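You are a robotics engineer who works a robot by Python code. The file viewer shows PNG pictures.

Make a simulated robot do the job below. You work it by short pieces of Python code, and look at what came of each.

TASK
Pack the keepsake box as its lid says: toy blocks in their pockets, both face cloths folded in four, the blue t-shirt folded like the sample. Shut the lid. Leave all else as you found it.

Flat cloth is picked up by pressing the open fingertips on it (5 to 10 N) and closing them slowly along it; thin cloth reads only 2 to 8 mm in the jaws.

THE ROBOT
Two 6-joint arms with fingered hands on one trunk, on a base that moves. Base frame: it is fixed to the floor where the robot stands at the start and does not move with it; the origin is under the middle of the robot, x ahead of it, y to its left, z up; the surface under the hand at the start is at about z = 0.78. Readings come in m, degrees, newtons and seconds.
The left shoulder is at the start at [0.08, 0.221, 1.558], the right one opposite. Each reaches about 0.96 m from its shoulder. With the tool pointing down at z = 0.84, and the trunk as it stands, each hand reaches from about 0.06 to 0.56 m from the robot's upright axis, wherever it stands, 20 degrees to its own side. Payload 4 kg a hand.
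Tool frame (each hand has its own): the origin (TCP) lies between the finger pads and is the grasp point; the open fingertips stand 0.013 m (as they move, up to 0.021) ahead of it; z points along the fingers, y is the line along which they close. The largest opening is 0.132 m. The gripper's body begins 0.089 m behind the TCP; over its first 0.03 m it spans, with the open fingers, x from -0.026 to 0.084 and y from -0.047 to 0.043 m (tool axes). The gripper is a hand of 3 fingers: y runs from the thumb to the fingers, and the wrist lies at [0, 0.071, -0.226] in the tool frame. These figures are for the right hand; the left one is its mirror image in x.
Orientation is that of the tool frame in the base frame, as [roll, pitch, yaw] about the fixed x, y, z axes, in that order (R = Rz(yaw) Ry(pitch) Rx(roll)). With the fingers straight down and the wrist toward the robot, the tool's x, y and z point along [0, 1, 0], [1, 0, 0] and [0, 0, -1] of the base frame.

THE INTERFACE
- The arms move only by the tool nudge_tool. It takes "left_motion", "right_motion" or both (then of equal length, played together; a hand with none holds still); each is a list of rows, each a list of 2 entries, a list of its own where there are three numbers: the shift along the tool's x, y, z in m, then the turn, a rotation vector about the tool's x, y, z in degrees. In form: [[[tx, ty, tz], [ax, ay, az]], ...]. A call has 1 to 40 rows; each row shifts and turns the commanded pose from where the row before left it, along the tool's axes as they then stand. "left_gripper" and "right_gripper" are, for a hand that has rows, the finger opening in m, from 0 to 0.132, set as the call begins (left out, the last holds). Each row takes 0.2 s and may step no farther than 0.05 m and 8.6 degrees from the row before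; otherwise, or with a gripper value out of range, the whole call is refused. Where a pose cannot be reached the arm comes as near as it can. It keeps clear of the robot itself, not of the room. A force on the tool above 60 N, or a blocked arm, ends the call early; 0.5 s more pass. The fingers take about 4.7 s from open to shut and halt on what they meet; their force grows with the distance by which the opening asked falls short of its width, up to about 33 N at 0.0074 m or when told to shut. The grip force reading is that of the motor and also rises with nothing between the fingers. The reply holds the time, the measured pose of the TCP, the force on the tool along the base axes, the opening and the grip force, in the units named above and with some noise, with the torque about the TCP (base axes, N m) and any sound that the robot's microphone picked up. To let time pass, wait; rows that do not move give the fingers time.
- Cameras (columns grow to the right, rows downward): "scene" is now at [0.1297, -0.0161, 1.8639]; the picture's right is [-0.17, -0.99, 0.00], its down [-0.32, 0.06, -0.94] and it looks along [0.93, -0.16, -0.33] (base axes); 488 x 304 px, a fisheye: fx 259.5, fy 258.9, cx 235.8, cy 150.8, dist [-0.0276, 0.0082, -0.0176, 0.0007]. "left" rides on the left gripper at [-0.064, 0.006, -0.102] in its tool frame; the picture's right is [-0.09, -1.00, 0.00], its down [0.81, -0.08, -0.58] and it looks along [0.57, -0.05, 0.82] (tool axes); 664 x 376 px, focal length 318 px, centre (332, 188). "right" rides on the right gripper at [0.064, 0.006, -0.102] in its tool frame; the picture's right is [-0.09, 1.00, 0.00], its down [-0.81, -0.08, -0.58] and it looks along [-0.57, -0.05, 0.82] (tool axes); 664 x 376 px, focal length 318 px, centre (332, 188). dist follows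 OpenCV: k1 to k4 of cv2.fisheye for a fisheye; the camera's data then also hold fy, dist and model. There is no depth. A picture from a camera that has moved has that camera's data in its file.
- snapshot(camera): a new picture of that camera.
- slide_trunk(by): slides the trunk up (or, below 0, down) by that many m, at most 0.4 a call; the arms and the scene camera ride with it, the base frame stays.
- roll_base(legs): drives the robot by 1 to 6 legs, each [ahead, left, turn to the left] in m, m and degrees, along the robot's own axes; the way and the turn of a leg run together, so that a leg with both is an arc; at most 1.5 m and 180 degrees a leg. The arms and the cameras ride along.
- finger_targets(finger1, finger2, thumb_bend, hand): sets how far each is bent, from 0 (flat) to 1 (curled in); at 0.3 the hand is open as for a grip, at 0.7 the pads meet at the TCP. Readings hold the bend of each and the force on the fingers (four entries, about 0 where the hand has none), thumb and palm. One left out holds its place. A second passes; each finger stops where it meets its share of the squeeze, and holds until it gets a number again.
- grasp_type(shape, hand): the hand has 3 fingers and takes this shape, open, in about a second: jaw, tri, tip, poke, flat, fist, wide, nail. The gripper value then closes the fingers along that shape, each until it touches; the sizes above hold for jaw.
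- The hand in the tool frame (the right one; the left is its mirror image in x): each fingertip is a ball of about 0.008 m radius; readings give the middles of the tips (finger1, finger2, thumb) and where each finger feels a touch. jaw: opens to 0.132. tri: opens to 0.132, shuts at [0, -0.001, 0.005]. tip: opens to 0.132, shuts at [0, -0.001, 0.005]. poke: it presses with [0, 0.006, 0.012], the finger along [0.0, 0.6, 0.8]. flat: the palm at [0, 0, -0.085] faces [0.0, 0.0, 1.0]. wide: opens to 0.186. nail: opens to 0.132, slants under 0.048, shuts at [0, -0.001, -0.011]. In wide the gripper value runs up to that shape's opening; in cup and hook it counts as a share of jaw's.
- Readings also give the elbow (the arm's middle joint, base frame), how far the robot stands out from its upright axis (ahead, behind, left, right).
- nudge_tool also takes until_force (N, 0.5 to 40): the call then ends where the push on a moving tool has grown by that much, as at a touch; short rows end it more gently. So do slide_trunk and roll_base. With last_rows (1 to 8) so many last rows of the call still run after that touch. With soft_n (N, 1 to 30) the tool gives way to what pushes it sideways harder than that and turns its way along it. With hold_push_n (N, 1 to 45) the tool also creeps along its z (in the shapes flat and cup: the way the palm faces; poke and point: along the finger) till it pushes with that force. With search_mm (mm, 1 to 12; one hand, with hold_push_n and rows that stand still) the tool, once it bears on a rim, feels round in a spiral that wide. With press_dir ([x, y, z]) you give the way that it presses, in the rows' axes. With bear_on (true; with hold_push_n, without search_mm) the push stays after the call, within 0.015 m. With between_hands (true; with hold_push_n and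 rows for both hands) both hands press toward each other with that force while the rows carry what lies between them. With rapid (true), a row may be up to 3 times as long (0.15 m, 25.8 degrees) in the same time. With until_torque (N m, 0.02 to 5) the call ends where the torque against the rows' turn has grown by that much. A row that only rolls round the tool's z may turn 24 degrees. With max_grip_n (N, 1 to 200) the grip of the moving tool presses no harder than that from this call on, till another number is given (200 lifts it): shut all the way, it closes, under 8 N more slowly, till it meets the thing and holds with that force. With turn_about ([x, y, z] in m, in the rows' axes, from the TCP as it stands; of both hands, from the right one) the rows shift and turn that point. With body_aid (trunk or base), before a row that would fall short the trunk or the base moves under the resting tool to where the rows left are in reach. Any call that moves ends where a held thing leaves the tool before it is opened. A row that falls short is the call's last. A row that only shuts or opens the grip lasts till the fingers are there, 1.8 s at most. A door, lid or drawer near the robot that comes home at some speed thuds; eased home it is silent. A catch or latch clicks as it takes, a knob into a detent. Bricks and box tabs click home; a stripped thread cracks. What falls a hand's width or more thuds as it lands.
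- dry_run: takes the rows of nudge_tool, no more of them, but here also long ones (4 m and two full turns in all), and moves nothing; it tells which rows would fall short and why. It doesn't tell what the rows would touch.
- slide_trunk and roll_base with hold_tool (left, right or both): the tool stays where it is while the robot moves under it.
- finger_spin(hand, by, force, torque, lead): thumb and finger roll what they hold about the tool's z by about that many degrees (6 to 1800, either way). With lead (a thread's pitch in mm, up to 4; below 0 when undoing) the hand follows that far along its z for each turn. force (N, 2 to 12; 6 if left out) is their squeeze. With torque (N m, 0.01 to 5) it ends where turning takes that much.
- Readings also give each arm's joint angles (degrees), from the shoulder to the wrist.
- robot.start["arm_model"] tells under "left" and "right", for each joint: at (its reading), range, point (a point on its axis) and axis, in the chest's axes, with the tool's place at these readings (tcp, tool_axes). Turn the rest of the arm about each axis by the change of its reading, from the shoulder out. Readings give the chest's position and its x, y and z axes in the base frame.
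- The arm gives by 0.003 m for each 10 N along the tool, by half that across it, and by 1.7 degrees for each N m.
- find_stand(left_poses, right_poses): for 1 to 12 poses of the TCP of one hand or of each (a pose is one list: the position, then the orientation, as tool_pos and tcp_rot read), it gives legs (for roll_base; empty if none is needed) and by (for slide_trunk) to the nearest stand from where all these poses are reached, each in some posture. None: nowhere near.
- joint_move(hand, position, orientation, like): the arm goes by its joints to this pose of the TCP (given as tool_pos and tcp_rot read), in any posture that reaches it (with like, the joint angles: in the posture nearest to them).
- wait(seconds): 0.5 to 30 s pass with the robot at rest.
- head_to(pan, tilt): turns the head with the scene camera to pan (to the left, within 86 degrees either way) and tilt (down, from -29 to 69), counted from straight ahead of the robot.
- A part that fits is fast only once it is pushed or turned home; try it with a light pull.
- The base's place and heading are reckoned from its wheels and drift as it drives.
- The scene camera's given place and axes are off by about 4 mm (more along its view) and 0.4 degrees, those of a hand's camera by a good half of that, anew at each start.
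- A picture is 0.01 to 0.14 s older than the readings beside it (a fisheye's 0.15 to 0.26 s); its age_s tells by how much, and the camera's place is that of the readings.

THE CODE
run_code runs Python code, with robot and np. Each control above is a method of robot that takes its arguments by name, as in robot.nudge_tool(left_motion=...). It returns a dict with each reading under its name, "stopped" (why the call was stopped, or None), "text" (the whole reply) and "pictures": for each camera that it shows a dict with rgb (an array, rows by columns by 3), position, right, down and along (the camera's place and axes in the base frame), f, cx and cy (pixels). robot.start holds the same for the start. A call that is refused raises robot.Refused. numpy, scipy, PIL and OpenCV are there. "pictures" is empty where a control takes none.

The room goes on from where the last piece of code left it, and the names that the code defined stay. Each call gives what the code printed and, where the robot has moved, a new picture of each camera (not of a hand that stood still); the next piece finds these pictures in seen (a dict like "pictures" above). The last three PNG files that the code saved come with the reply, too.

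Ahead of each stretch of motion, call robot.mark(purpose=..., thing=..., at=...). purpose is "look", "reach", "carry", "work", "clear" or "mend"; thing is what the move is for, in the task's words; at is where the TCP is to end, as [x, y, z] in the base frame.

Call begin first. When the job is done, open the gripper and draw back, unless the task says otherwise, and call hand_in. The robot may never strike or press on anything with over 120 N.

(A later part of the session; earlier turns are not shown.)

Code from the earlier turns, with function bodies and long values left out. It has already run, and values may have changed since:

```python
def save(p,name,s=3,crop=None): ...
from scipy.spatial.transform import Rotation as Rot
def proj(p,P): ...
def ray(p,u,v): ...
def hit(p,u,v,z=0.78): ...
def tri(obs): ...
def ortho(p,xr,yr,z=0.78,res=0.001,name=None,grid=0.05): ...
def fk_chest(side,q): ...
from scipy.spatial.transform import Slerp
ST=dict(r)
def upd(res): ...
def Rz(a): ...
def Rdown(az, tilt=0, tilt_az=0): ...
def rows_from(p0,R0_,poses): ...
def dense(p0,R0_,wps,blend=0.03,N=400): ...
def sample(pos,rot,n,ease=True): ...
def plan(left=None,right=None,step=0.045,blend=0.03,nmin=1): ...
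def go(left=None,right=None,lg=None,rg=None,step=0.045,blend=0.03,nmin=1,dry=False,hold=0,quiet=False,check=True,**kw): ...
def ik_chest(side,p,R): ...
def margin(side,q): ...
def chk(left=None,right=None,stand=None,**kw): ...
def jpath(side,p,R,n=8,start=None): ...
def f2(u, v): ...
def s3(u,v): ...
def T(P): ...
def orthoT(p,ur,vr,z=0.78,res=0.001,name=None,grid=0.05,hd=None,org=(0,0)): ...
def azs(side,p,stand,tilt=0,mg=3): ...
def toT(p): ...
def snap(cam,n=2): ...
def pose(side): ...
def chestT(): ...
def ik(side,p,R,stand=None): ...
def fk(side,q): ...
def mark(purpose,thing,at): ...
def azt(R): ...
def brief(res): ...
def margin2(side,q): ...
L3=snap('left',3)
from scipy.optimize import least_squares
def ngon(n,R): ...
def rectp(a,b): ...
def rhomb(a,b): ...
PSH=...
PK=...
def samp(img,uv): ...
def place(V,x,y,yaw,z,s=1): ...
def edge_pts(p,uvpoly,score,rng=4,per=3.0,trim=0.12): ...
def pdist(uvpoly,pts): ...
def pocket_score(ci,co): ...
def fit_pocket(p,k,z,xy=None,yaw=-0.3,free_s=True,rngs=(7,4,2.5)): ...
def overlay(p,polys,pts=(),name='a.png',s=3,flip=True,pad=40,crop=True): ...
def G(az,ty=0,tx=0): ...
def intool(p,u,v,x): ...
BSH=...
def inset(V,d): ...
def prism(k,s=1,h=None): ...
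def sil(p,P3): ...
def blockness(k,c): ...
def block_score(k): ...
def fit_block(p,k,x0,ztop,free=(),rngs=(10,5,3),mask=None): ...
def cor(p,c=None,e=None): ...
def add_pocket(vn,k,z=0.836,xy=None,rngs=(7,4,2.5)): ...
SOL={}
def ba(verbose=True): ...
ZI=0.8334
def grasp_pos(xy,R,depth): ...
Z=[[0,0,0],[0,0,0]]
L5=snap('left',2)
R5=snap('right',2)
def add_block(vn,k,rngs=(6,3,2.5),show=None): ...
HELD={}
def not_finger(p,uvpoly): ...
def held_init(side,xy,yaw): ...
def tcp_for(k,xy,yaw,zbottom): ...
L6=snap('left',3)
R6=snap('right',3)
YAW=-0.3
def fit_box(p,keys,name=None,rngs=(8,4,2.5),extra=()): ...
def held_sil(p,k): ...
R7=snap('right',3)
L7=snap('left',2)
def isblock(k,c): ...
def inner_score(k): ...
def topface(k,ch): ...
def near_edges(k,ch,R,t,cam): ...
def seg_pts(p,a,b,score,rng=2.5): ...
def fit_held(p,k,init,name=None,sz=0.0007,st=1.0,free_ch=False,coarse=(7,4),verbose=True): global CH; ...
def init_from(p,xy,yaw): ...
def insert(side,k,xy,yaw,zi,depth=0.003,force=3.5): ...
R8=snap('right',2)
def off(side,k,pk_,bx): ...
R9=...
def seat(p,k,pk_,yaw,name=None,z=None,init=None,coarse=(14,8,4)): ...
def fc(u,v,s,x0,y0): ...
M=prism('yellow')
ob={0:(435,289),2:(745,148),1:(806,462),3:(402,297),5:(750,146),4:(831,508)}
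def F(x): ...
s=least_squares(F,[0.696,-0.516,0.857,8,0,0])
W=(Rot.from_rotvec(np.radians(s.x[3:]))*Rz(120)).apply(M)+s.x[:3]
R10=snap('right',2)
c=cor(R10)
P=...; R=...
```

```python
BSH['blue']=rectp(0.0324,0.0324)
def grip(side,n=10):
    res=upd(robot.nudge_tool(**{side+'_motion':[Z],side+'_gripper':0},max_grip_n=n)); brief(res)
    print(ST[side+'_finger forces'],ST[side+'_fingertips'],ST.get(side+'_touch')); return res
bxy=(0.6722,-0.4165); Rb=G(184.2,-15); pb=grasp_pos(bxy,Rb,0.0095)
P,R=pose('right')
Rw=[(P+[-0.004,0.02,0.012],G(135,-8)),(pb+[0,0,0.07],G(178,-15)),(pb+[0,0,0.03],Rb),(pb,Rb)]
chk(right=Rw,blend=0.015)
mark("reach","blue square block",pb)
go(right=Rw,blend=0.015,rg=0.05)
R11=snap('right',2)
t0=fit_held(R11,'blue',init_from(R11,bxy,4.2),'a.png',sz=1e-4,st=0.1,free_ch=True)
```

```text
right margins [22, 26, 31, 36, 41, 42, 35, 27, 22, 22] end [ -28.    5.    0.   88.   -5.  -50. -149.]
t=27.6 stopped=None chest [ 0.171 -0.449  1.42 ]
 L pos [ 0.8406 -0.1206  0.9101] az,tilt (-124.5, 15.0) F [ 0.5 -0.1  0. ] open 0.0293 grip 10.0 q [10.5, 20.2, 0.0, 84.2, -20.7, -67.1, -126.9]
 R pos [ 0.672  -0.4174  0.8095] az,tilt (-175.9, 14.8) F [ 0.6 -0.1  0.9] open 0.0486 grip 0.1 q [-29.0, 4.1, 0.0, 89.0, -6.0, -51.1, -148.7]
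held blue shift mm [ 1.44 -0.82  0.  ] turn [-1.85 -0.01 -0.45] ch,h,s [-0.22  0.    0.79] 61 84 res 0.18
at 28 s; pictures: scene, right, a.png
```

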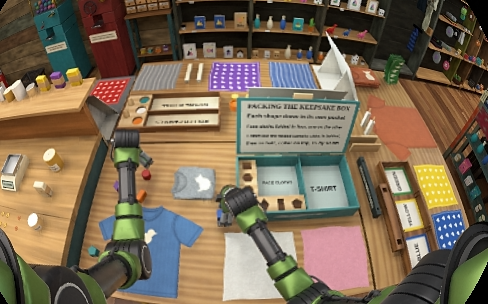

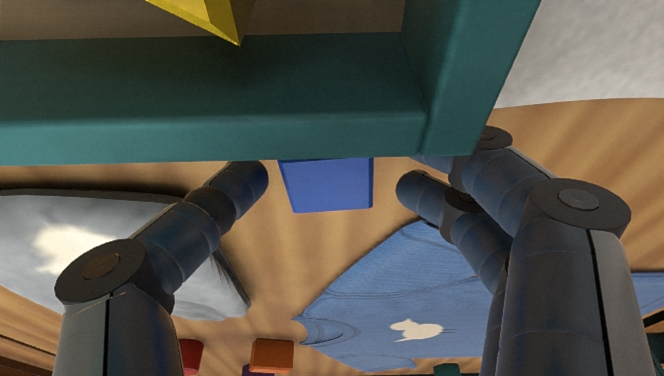

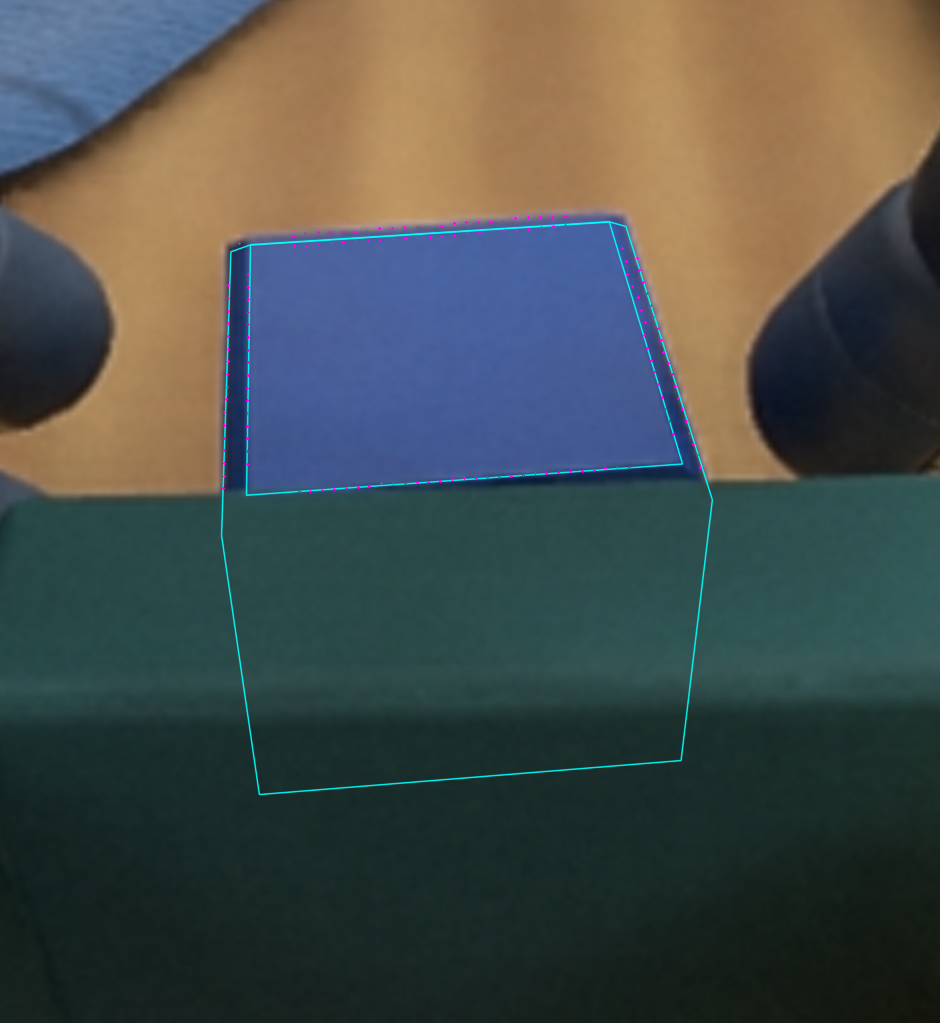

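```python
mark("work","grip the blue block",pb)
grip('right',9)
HELD['blue']=init_from(R11,(0.673,-0.417),4.0)
ph,Rh=tcp_for('blue',np.array(PK['sq'])+[0.001,0],-90+YAW,ZI+0.03)
P,R=pose('right')
Rw=[(P+[0,0,0.05],R),(P+[0.02,-0.015,0.095],G(165,-15)),(ph+[-0.03,0,0.015],G(95,-15)),(ph,Rh)]
chk(right=Rw,blend=0.02); print(ph,azt(Rh))
mark("carry","blue square block",ph)
go(right=Rw,blend=0.02)
R12=snap('right',3)
HELD['blue']=fit_held(R12,'blue',HELD['blue'],name='a.png',st=2)
bx=fit_box(R12,['sq','hex'],'b.png',extra=[held_sil(R12,'blue')]); print(bx); off('right','blue','sq',bx)
```

```text
t=29.0 stopped=None chest [ 0.171 -0.449  1.42 ]
 L pos [ 0.8406 -0.1206  0.9101] az,tilt (-124.5, 15.0) F [ 0.3 -0.4  0.1] open 0.0293 grip 9.8 q [10.5, 20.2, 0.0, 84.2, -20.7, -67.1, -126.9]
 R pos [ 0.6719 -0.4173  0.8095] az,tilt (-175.9, 14.8) F [1.1 0.3 0.5] open 0.0296 grip 9.6 q [-29.0, 4.1, 0.0, 89.0, -6.0, -51.2, -148.6]
[3.9, 4.5, 0.0, 0.0, 8.4, 0.0] [[0.0129, 0.0238, 0.0046], [-0.0116, 0.0245, 0.0056], [0.0006, -0.0208, 0.0042]] [[0.0127, 0.0187, 0.0044], [-0.011, 0.0186, 0.0051], [-0.0001, -0.0146, 0.0042]]
right margins [22, 26, 34, 42, 42, 39, 36, 33, 30, 27, 24, 21, 21, 23] end [-23.  40.   0.  48. -42. -92. -63.]
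[ 0.86705786 -0.51597043  0.8909    ] (89.8, 14.8)
t=32.9 stopped=None chest [ 0.172 -0.449  1.42 ]
 L pos [ 0.8407 -0.1204  0.9099] az,tilt (-124.5, 15.0) F [ 0.7 -0.9 -0.6] open 0.0293 grip 10.2 q [10.5, 20.1, 0.0, 84.5, -20.6, -67.1, -127.0]
 R pos [ 0.8671 -0.5152  0.8907] az,tilt (90.1, 14.7) F [-0.2 -1.3 -0.5] open 0.0295 grip 9.5 q [-22.9, 38.9, 0.0, 50.7, -42.0, -92.9, -63.6]
held blue shift mm [-1.4   2.53  1.39] turn [-0.83  0.03 -0.3 ] ch,h,s [-0. -0.  0.] 86 87 res 0.25
box shift mm [ 3.46  0.39 -5.48] yaw 0.5 {'sq': 46, 'hex': 22} res 0.2
({'sq': array([ 0.86983807, -0.51638375]), 'hex': array([ 0.81503644, -0.51673283])}, np.float64(0.20161289745817085), np.float64(0.8279177892626755))
offset mm [-3.84  2.25 36.67] block rot [ -0.1  -0.8 -90.3]
at 33 s; pictures: scene, right, a.png, b.png
```

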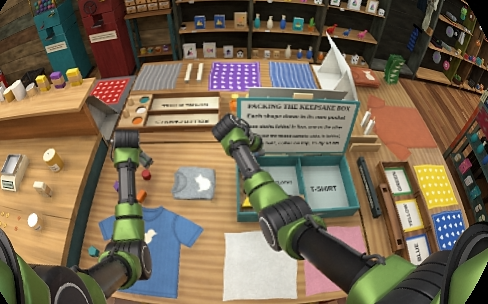

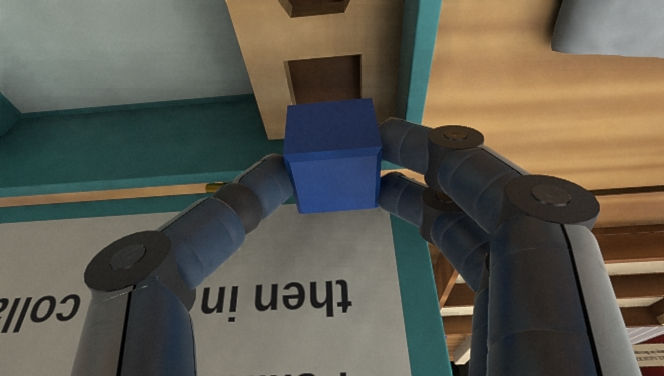

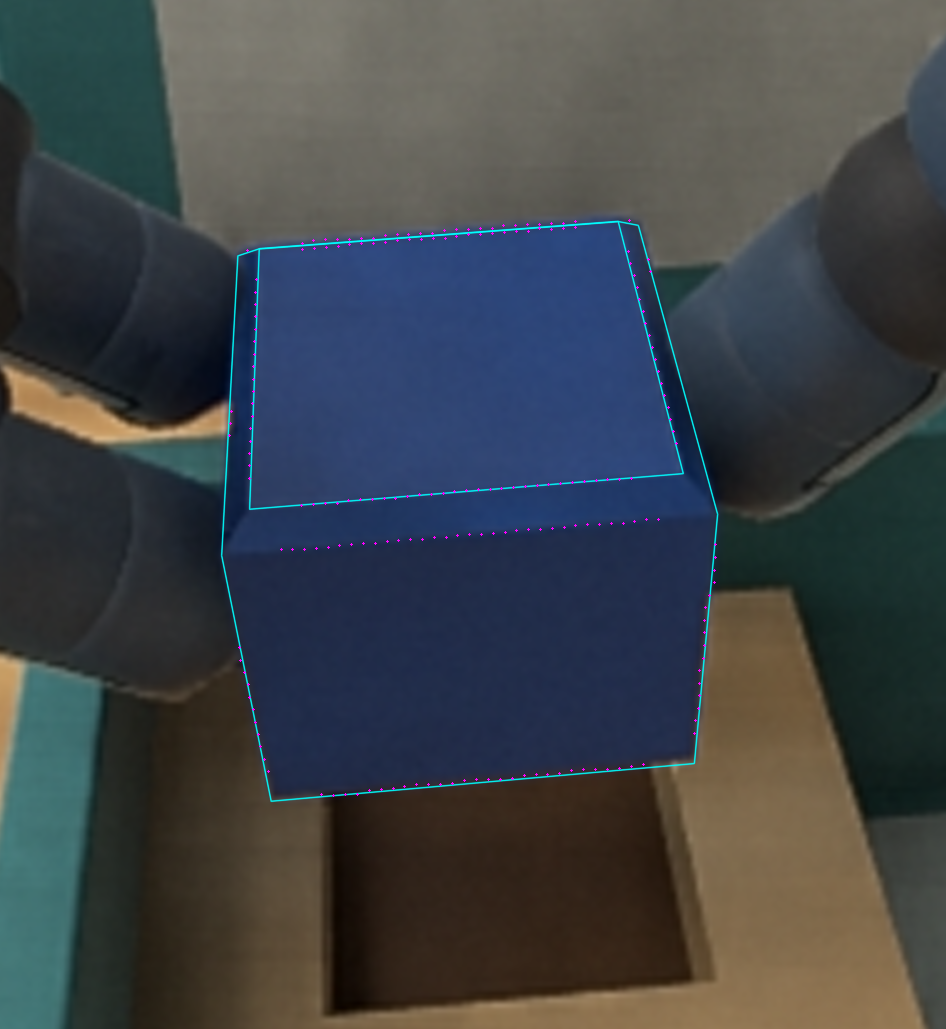

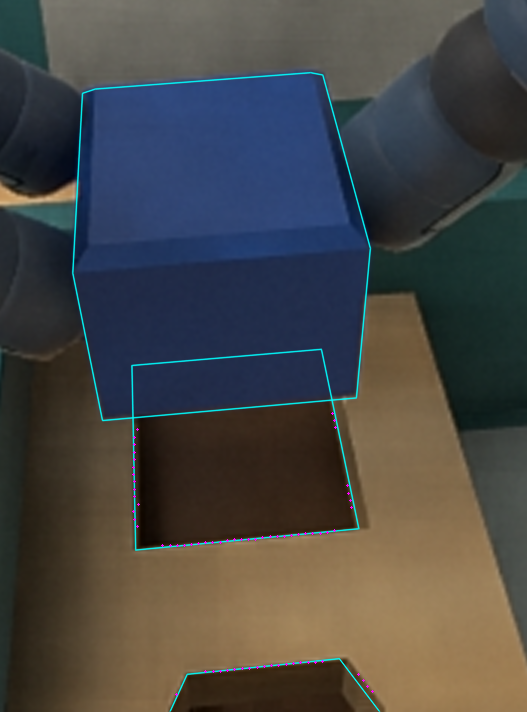

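```python
def pocket_score(ci,co):
    wood=(co[:,0]>co[:,2]*1.15)&(co[:,0]>co[:,1]*1.03)&(co[:,1]>co[:,0]*0.55)&(co[:,2]>co[:,0]*0.25)&(ci[:,0]>ci[:,1])&(ci[:,0]>ci[:,2]*1.15)
    L=co.mean(1); ref=L[-3:].mean()
    return np.where(wood&(L>0.88*ref),(co-ci).mean(1)-6,-1)
def rob(d,f): return np.sign(d)*np.sqrt(2*f*f*(np.sqrt(1+d*d/f/f)-1))
def fit_box(p,keys,name=None,rngs=(7,4,3),extra=(),sz=0.0004):
    c=cor(p); x=np.zeros(4); ctr=np.mean([PK[k] for k in keys],0)
    def poly(k,x):
        xy=ctr+Rz(x[3]).apply([*(np.array(PK[k])-ctr),0])[:2]+x[:2]
        return proj(c,place(PSH[k],xy[0],xy[1],YAW+x[3],ZI+x[2])),xy
    for rng in rngs:
        pts={}
        for k in keys:
            q=edge_pts(c,poly(k,x)[0],pocket_score,rng)
            for E in extra:
                if len(q): q=q[pdist(E,q)>3]
            pts[k]=q
        s=least_squares(lambda x:np.r_[rob(np.concatenate([pdist(poly(k,x)[0],pts[k]) for k in keys if len(pts[k])]),0.3),x/[0.005,0.005,sz,0.2]],x,x_scale=[1e-3]*3+[1]); x=s.x
    print('box shift mm',(x[:3]*1e3).round(2),'yaw',x[3].round(2),{k:len(v) for k,v in pts.items()},'res',round(float(np.median(np.abs(s.fun[:-4]))),2))
    if name: overlay(c,[poly(k,x)[0] for k in keys if len(pts[k])]+list(extra),list(pts.values()),name,3,pad=25)
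    return {k:poly(k,x)[1] for k in PK},YAW+x[3],ZI+x[2]
bx=fit_box(R12,['sq','hex'],'b.png',extra=[held_sil(R12,'blue')]); off('right','blue','sq',bx)
```

```text
box shift mm [ 0.95 -0.06  0.01] yaw 0.05 {'sq': 53, 'hex': 22} res 0.52
offset mm [-1.33  2.91 31.18] block rot [ -0.1  -0.8 -90.3]
at 33 s; pictures: b.png
```

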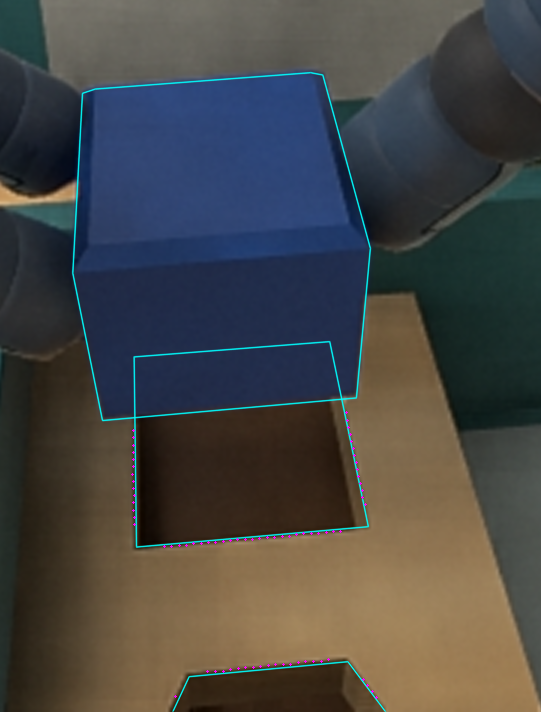

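```python
res=insert('right','blue',bx[0]['sq'],-90+bx[1],bx[2],depth=0.003,force=3)
R13=snap('right',2); save(R13['rgb'][::-1,::-1],'a.png',4,(180,130,460,340))
HELD['blue']=fit_held(R13,'blue',HELD['blue'],sz=0.0003,coarse=(3,)); off('right','blue','sq',bx)
print(ST['right_bend'],ST['right_finger forces'])
```

```text
t=35.5 stopped=stopped in row 3 (right hand): the force on the tool changed by as much as was asked; the commanded pose now lies on the row's line, as far along as the tool got chest [ 0.171 -0.449  1.42 ]
 L pos [ 0.8407 -0.1204  0.91  ] az,tilt (-124.5, 15.0) F [ 0.4 -0.3  0.1] open 0.0293 grip 10.2 q [10.5, 20.1, 0.0, 84.4, -20.6, -67.1, -127.0]
 R pos [ 0.8688 -0.5192  0.8595] az,tilt (90.1, 14.8) F [-1.1 -1.5  1.1] open 0.0293 grip 8.9 q [-22.1, 39.8, 0.0, 44.0, -41.1, -87.6, -60.1]
target [ 0.8684 -0.5185  0.8565] block bottom centre [ 0.8678 -0.5177  0.8334] pocket [ 0.8673 -0.517 ] 0.8334
held blue shift mm [-0.68 -0.41  1.02] turn [0.24 0.39 0.21] ch,h,s [-0.  0.  0.] 62 87 res 0.11
offset mm [-0.47 -0.93  1.02] block rot [ -0.4   0.5 -90.1]
[0.61, 0.61, 0.62] [5.4, 3.8, 0.1, 0.1, 8.4, 0.1]
at 36 s; pictures: scene, right, a.png
```

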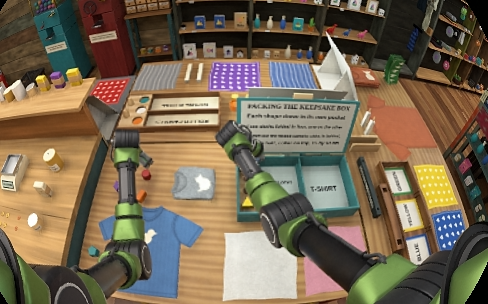

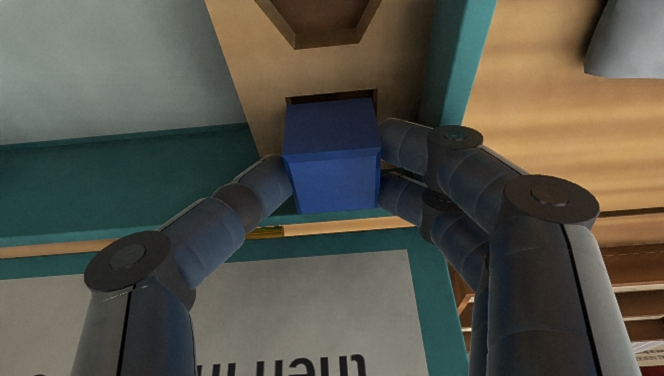

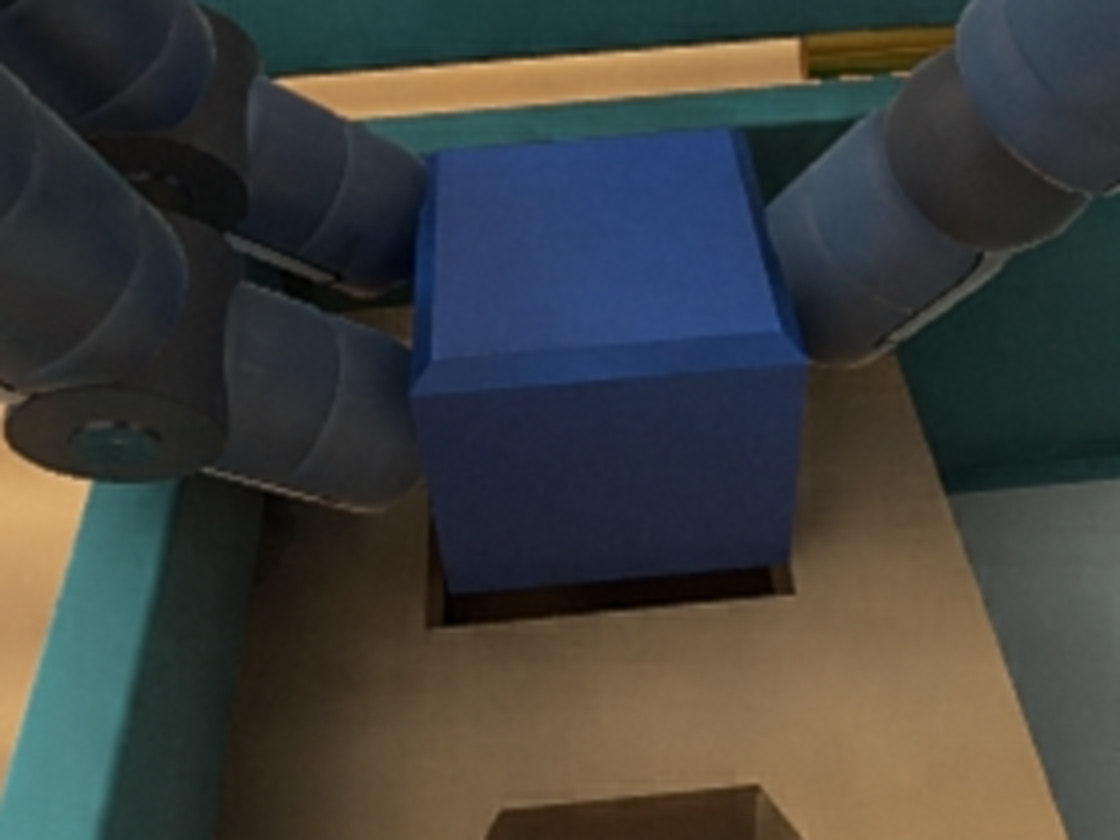

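```python
def release(side,k,opening,up=0.02):
    P,R=pose(side); mark("clear",k+" block",P+[0,0,up])
    rows=rows_from(P,R,[(P+[0,0,z],R) for z in (0.001,0.005,0.012,up)])
    res=upd(robot.nudge_tool(**{side+'_motion':rows,side+'_gripper':opening})); brief(res)
def topfit(p,k,pk_,yaw,name='a.png',z=0.853):
    c=cor(p); n=len(BSH[k])
    W=Rz(yaw).apply(prism(k))+[*(np.array(PK[pk_])+[0.001,0]),z]
    overlay(c,[proj(c,W[:n]),proj(c,place(PSH[pk_],PK[pk_][0]+0.001,PK[pk_][1],YAW,ZI))],[],name,5,pad=45)
release('right','blue',0.0355)
R14=snap('right',2); topfit(R14,'blue','sq',0)
```

```text
t=36.8 stopped=None chest [ 0.172 -0.449  1.42 ]
 L pos [ 0.8405 -0.1204  0.9101] az,tilt (-124.5, 15.0) F [ 0.5 -0.3 -0.1] open 0.0293 grip 10.0 q [10.5, 20.1, 0.0, 84.5, -20.6, -67.2, -127.0]
 R pos [ 0.8679 -0.5186  0.8794] az,tilt (90.1, 14.9) F [-0.6 -0.9 -0.5] open 0.0340 grip 0.1 q [-22.2, 38.6, 0.0, 49.5, -41.1, -90.9, -62.8]
at 37 s; pictures: scene, right, a.png
```

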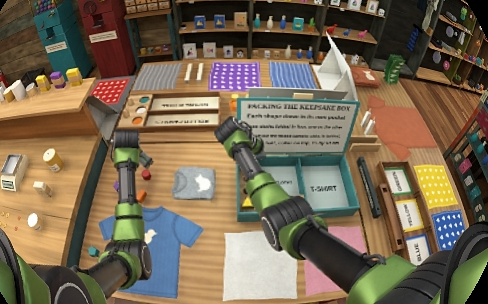

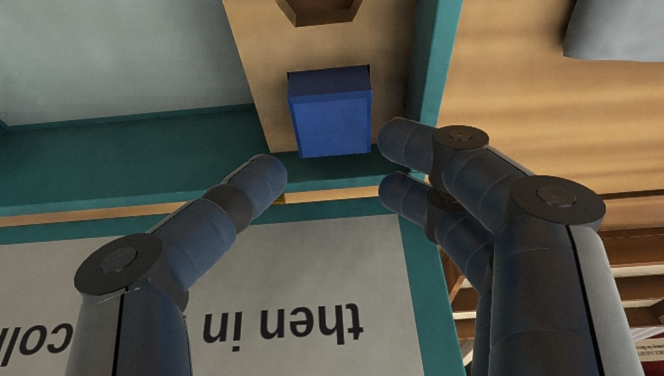

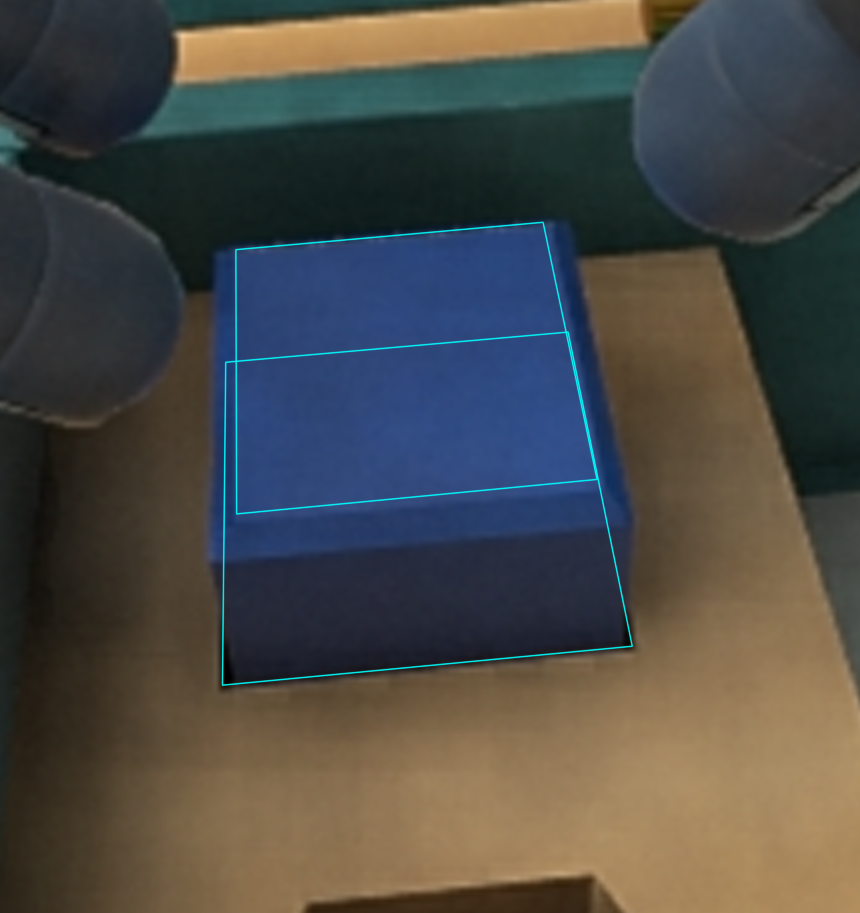

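```python
L8=snap('left',3)
HELD['green']=fit_held(L8,'green',HELD['green'],name='a.png',st=3,coarse=(10,6,3))
P,R=pose('left'); print('block rot',(R*HELD['green'][1]).as_euler('xyz',degrees=True).round(1),HELD['green'][0])
ph,Rh=tcp_for('green',PK['hex'],-90+YAW,ZI+0.03); print(ph,azt(Rh))
Lw=[([0.815,-0.40,0.915],G(-170,15)),(ph+[0,0.015,0.015],Rh),(ph,Rh)]
Pr,Rr=pose('right')
Rw=[(Pr+[-0.02,-0.02,0.04],Rr),([0.70,-0.72,0.94],G(95,-15)),([0.52,-0.92,0.93],G(100,-15))]
chk(Lw,Rw); go(Lw,Rw,dry=True);
```

```text
held green shift mm [-0.   -1.48  0.45] turn [-2.07 -3.42  7.94] ch,h,s [-0. -0.  0.] 76 78 res 0.15
block rot [  0.3  -3.9 -24.7] [ 0.00399069  0.00156041 -0.00448155]
[ 0.81356303 -0.51413911  0.88970795] (170.0, 11.2)
left margins [43, 41, 38, 35, 33, 30, 27, 25, 22, 18, 15, 11, 9, 10] end [ -23.   28.    0.   69.   -1.  -57. -161.]
right margins [21, 16, 15, 15, 15, 17, 19, 21, 25, 24, 22, 20, 20, 20] end [  41.  -13.    0.  127.  -14.  -74. -138.]
14 rows: every row is in reach
left fingertips at the last pose, as now bent (base frame): [[0.913, -0.222, 0.882], [0.912, -0.245, 0.887], [0.956, -0.227, 0.885]]
right fingertips at the last pose, as now bent (base frame): [[0.763, -0.69, 0.922], [0.784, -0.679, 0.929], [0.798, -0.73, 0.926]]
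at 37 s; pictures: scene, a.png
```

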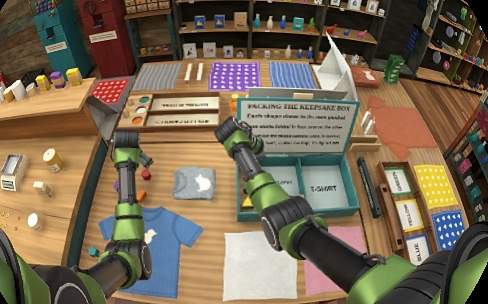

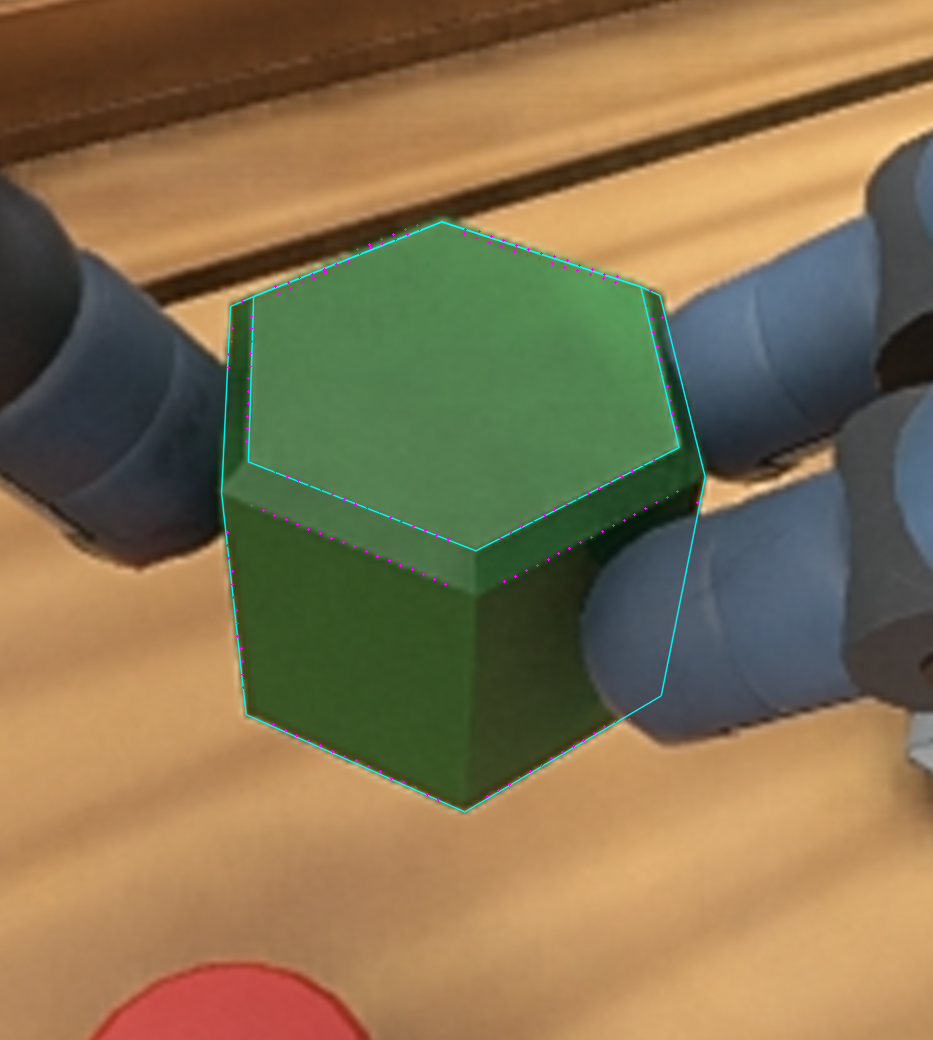

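```python
mark("carry","green hexagon block",ph)
go(Lw,Rw)
L9=snap('left',3)
HELD['green']=fit_held(L9,'green',HELD['green'],st=2)
bx=fit_box(L9,['hex','circ'],'b.png',extra=[held_sil(L9,'green')]); off('left','green','hex',bx)
```

```text
t=41.2 stopped=None chest [ 0.17  -0.452  1.42 ]
 L pos [ 0.8136 -0.5132  0.889 ] az,tilt (170.1, 11.0) F [ 0.9 -0.   0.5] open 0.0291 grip 10.1 q [-23.4, 27.5, 0.0, 70.2, -1.1, -57.1, -161.2]
 R pos [ 0.5196 -0.9207  0.9307] az,tilt (99.8, 15.0) F [-0.3 -0.4  0.1] open 0.0350 grip 0.1 q [41.5, -13.7, 0.0, 127.4, -14.3, -73.5, -137.7]
held green shift mm [-0.18  2.02  1.21] turn [-0.12  0.81 -0.26] ch,h,s [-0.  0.  0.] 76 79 res 0.11
box shift mm [0.44 3.47 0.5 ] yaw -0.09 {'hex': 50, 'circ': 47} res 0.41
offset mm [-0.98 -0.44 29.99] block rot [ -0.7   0.  -90.4]
at 41 s; pictures: scene, right, left, b.png
```

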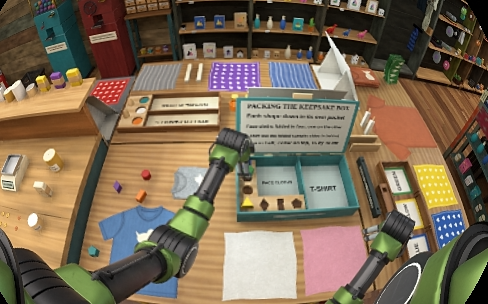

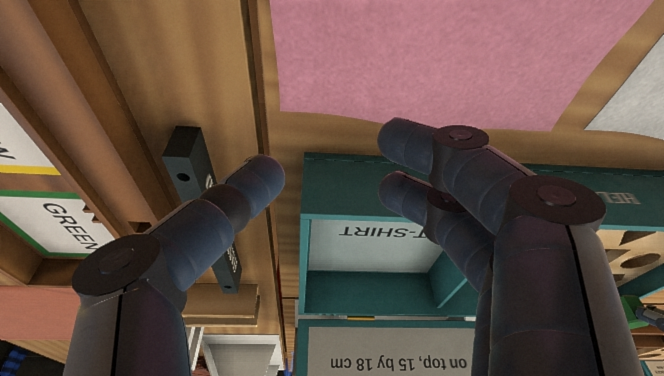

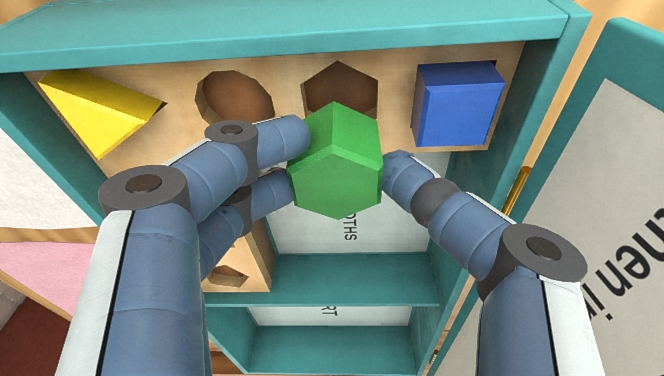

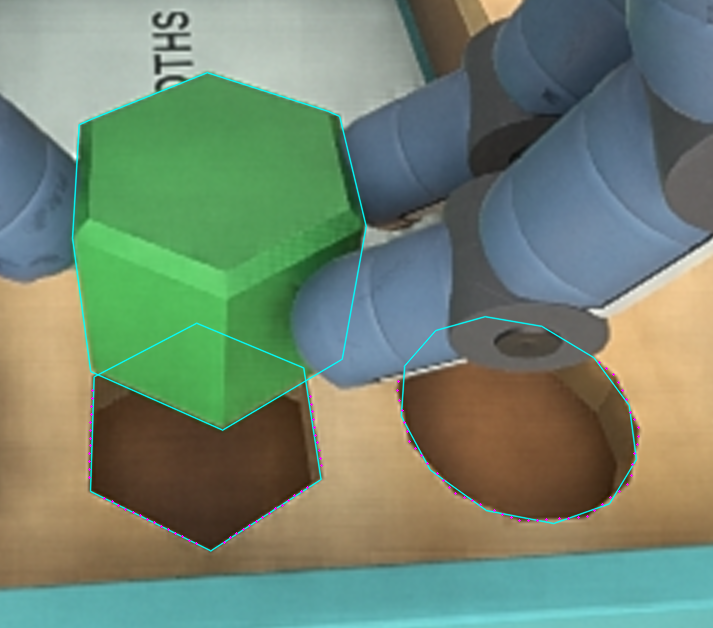

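```python
def camR(p): return Rot.from_matrix(np.array([p['right'],p['down'],p['along']]).T)
for nm,p in dict(L5=L5,L6=L6,L8=L8,L9=L9,L7=L7,R5=R5,R6=R6,R8=R8,R9=R9,R12=R12,R13=R13).items():
    P,R=p['tool']; print(nm,(R.inv().apply(p['position']-P)*1e3).round(1),(R.inv()*camR(p)).as_rotvec(degrees=True).round(2))
```

```text
L5 [ -63.2    4.9 -101. ] [-26.33  29.12 -92.09]
L6 [ -63.2    4.9 -101. ] [-26.31  29.11 -92.09]
L8 [ -63.7    4.7 -101.2] [-26.47  28.99 -92.06]
L9 [ -64.9    5.5 -101.5] [-26.62  28.99 -92.06]
L7 [ -63.7    4.8 -101.1] [-26.44  29.02 -92.01]
R5 [  63.3    5.5 -101.4] [-26.55 -29.02  92.03]
R6 [  63.2    5.5 -101.3] [-26.55 -29.02  92.02]
R8 [  63.2    5.5 -101.5] [-26.54 -28.97  92.02]
R9 [  63.2    5.5 -101.4] [-26.53 -28.98  92.  ]
R12 [  63.     6.  -101.3] [-26.45 -28.99  92.08]
R13 [  63.1    5.7 -101.5] [-26.52 -28.98  92.04]
at 41 s; pictures: none, as the robot has not moved
```

```python
def insert(side,k,xy,yaw,zi,depth=0.004,force=3):
    P,R=pose(side); p2,R1_=tcp_for(k,xy,yaw,zi-depth)
    mark("carry",k+" block into its pocket",p2)
    H=P[2]-p2[2]; n=int(np.ceil(H/0.005)); sl=Slerp([0,1],Rot.concatenate([R,R1_])); ps=[]
    for i in range(1,n+1):
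        w=min(1,i/(0.5*n)); ps.append((np.r_[P[:2]+(p2-P)[:2]*w,P[2]-H*i/n],sl(w)))
    res=upd(robot.nudge_tool(**{side+'_motion':rows_from(P,R,ps)},until_force=force)); brief(res)
    p=snap(side,2); save(p['rgb'][::-1,::-1],'a.png',4,(180,130,460,340))
    HELD[k]=fit_held(p,k,HELD[k],sz=0.0005,coarse=(5,3))
    print(ST[side+'_bend'],ST[side+'_finger forces'])
    return p
L10=insert('left','green',bx[0]['hex'],-90+bx[1],bx[2],depth=0.005)
bx2=fit_box(L10,['circ'],extra=[held_sil(L10,'green')]); off('left','green','hex',bx);off('left','green','hex',bx2)
```

```text
t=43.5 stopped=stopped in row 7 (left hand): the force on the tool changed by as much as was asked; the commanded pose now lies on the row's line, as far along as the tool got chest [ 0.17  -0.452  1.42 ]
 L pos [ 0.8145 -0.5128  0.8582] az,tilt (170.1, 10.9) F [1.6 0.4 0.9] open 0.0293 grip 10.1 q [-23.5, 27.4, 0.0, 65.1, -1.4, -51.5, -161.1]
 R pos [ 0.5198 -0.9207  0.9306] az,tilt (99.8, 15.0) F [-0.2 -0.6  0.4] open 0.0350 grip 0.0 q [41.5, -13.6, 0.0, 127.4, -14.3, -73.5, -137.7]
held green shift mm [0.4  0.01 0.32] turn [-0.61  0.77  0.05] ch,h,s [-0.  0.  0.] 77 78 res 0.08
[0.63, 0.61, 0.61] [2.0, 7.4, 0.1, 0.1, 8.7, 0.0]
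box shift mm [0.04 3.18 0.05] yaw -0.0 {'circ': 37} res 0.59
offset mm [ 0.03 -0.41 -0.5 ] block rot [ -1.1  -0.5 -90.4]
offset mm [ 0.44 -0.16 -0.04] block rot [ -1.1  -0.5 -90.4]
at 43 s; pictures: scene, left, a.png
```

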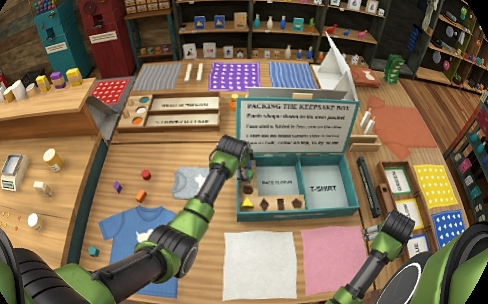

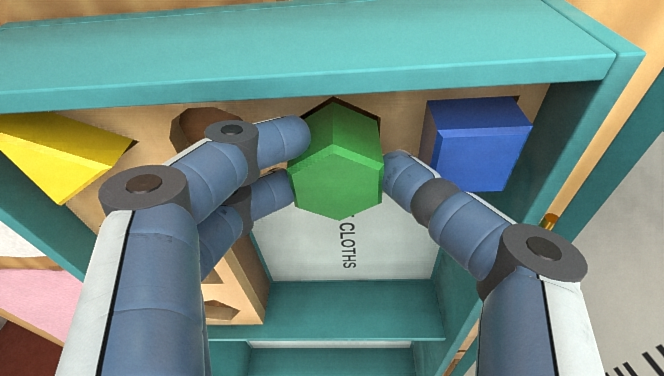

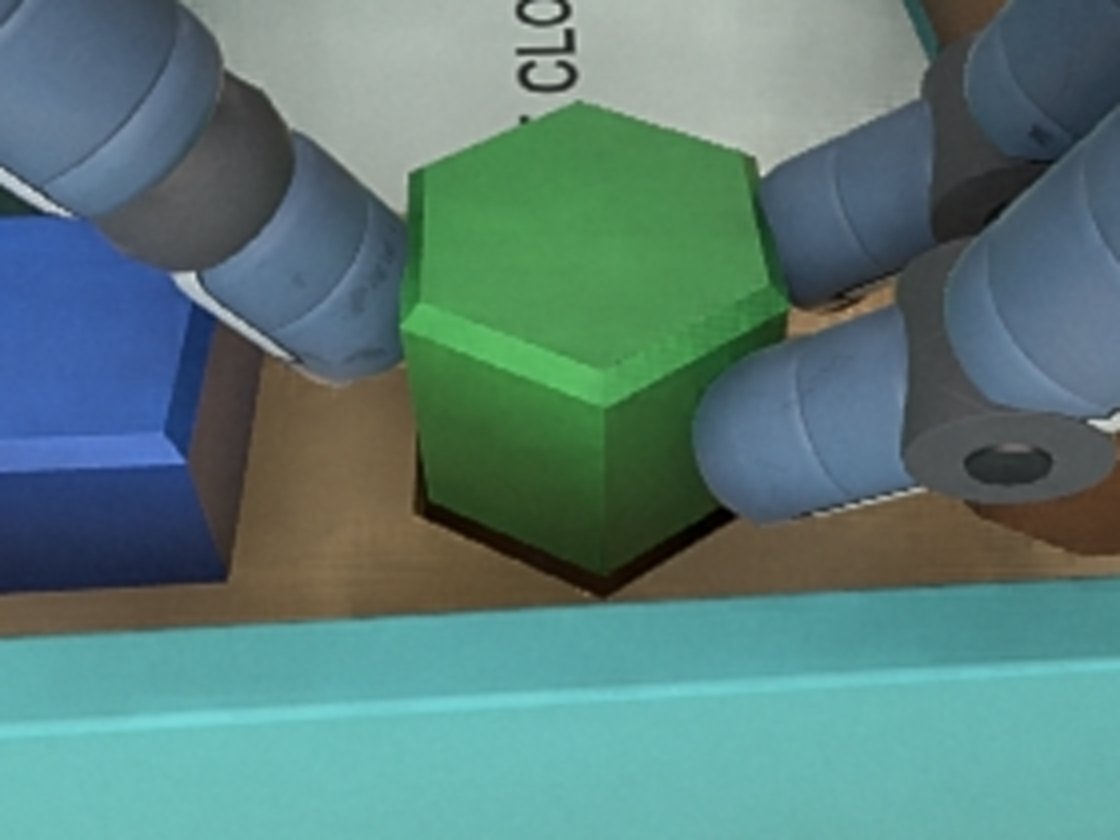

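```python
release('left','green',0.0375)
L11=snap('left',2)
def topfit(p,k,pk_,yaw,bx,name='a.png',z=0.853):
    c=cor(p); n=len(BSH[k]); xy=bx[0][pk_]
    W=Rz(yaw).apply(prism(k))+[*xy,z]
    overlay(c,[proj(c,W[:n]),proj(c,place(PSH[pk_],xy[0],xy[1],YAW,ZI))],[],name,5,pad=45)
topfit(L11,'green','hex',-90,bx2)
topfit(L9,'yellow','tri',0,bx,'b.png')
```

```text
t=44.9 stopped=None chest [ 0.17  -0.452  1.42 ]
 L pos [ 0.8133 -0.5133  0.8781] az,tilt (170.1, 10.9) F [ 0.4 -0.3  0.5] open 0.0372 grip 0.1 q [-23.6, 27.1, 0.0, 68.9, -1.5, -55.0, -161.0]
 R pos [ 0.5196 -0.9207  0.9307] az,tilt (99.8, 15.0) F [-0.3 -0.2  0.2] open 0.0350 grip 0.2 q [41.5, -13.7, 0.0, 127.4, -14.3, -73.5, -137.7]
at 45 s; pictures: scene, left, a.png, b.png
```

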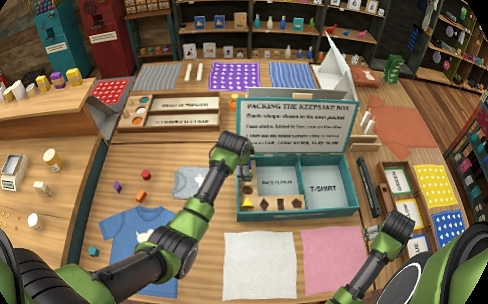

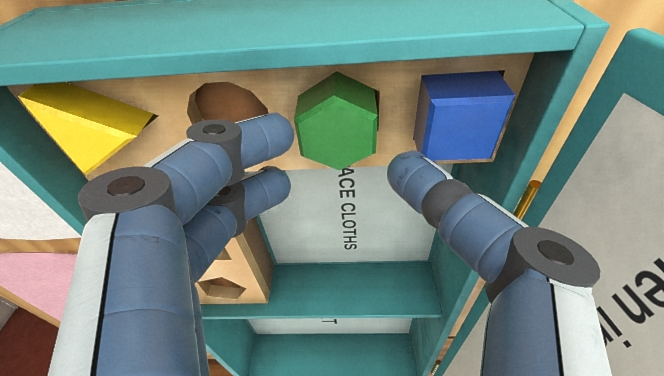

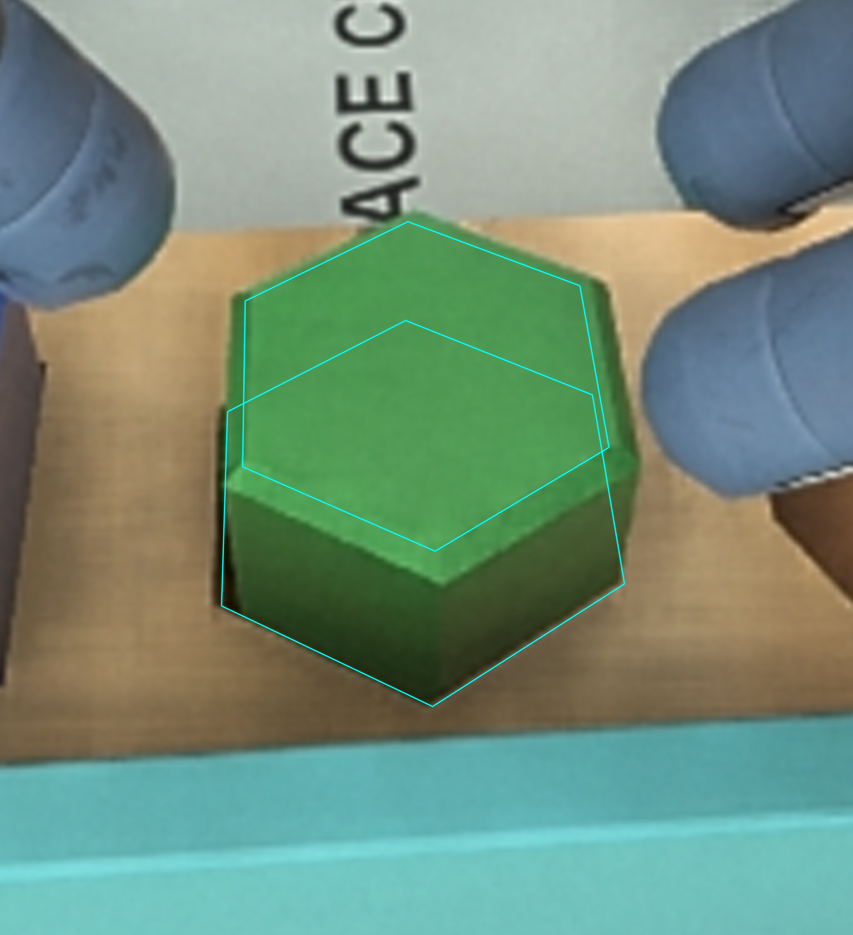

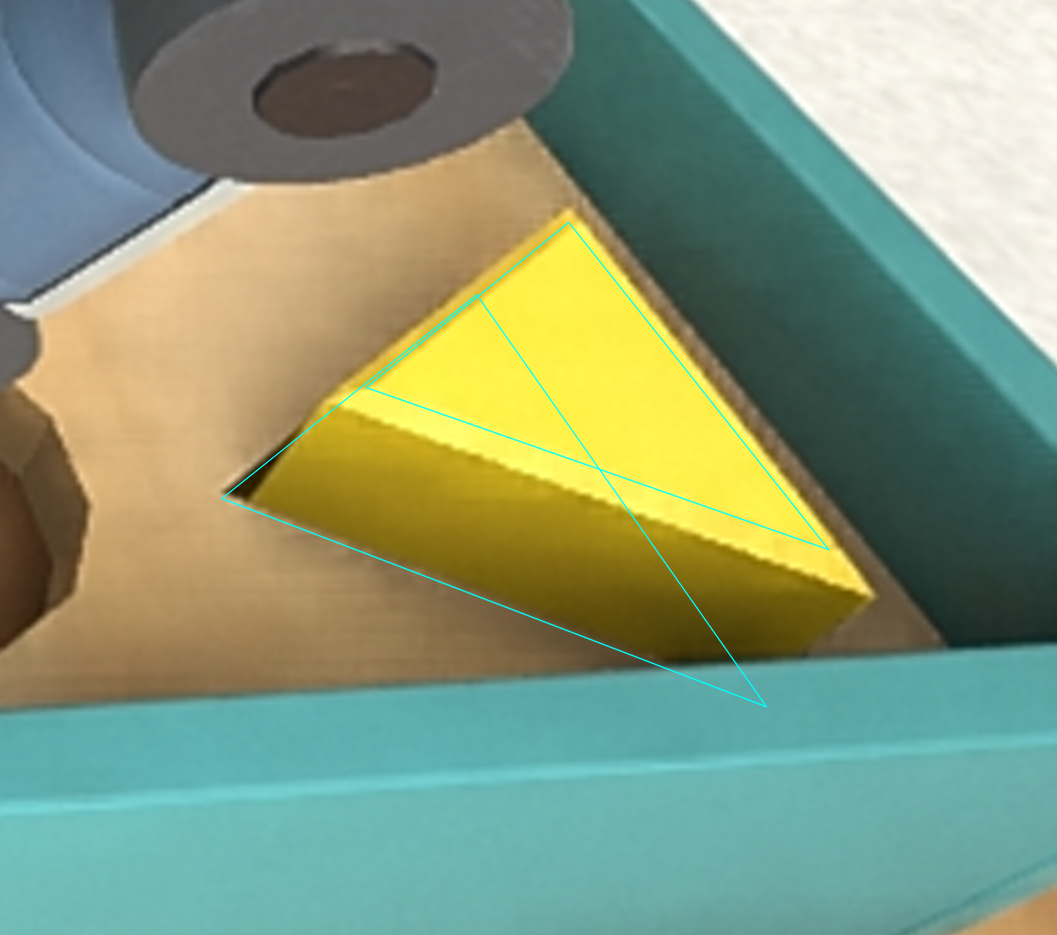

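```python
def reach_block(side,k,xy,yaw,R,depth,via,opening,off_x=0):
    p=grasp_pos(xy,R,depth)+R.apply([off_x,0,0])*[1,1,0]
    w=via+[(p+[0,0,0.075],R),(p+[0,0,0.035],R),(p,R)]
    chk(**{side:w},blend=0.02)
    mark("reach",k+" block",p)
    go(**{side:w},blend=0.02,**{side[0]+'g':opening})
    s=snap(side,2)
    HELD[k]=fit_held(s,k,init_from(s,xy,yaw),'a.png',sz=1e-4,st=0.1)
    t,Q=HELD[k]; print('in tool',(t*1e3).round(1)); return s
P,R=pose('left')
L12=reach_block('left','red',SOL['bred'][:2],0,G(-135,0),0.008,[(P+[0,0.03,0.02],G(-185,10))],0.054)
```

```text
left margins [12, 15, 17, 19, 21, 22, 24, 26, 28, 31, 34, 37, 39] end [  10.   30.    0.   53.  -29.  -53. -132.]
t=48.5 stopped=None chest [ 0.17 -0.45  1.42]
 L pos [ 0.8497 -0.0979  0.8087] az,tilt (-135.2, 0.5) F [ 0.  -0.2 -0.3] open 0.0538 grip 0.0 q [9.8, 29.3, 0.0, 54.3, -27.7, -52.7, -133.0]
 R pos [ 0.5196 -0.9198  0.9311] az,tilt (99.8, 15.0) F [-0.4 -0.3  0.1] open 0.0350 grip 0.0 q [41.6, -13.7, 0.0, 127.4, -14.3, -73.5, -137.8]
held red shift mm [-0.42  1.23  1.14] turn [-0.08 -0.17 -0.  ] ch,h,s [-0. -0.  0.] 96 32 res 0.2
in tool [-2.5  1.4 -6. ]
at 49 s; pictures: scene, left, a.png
```

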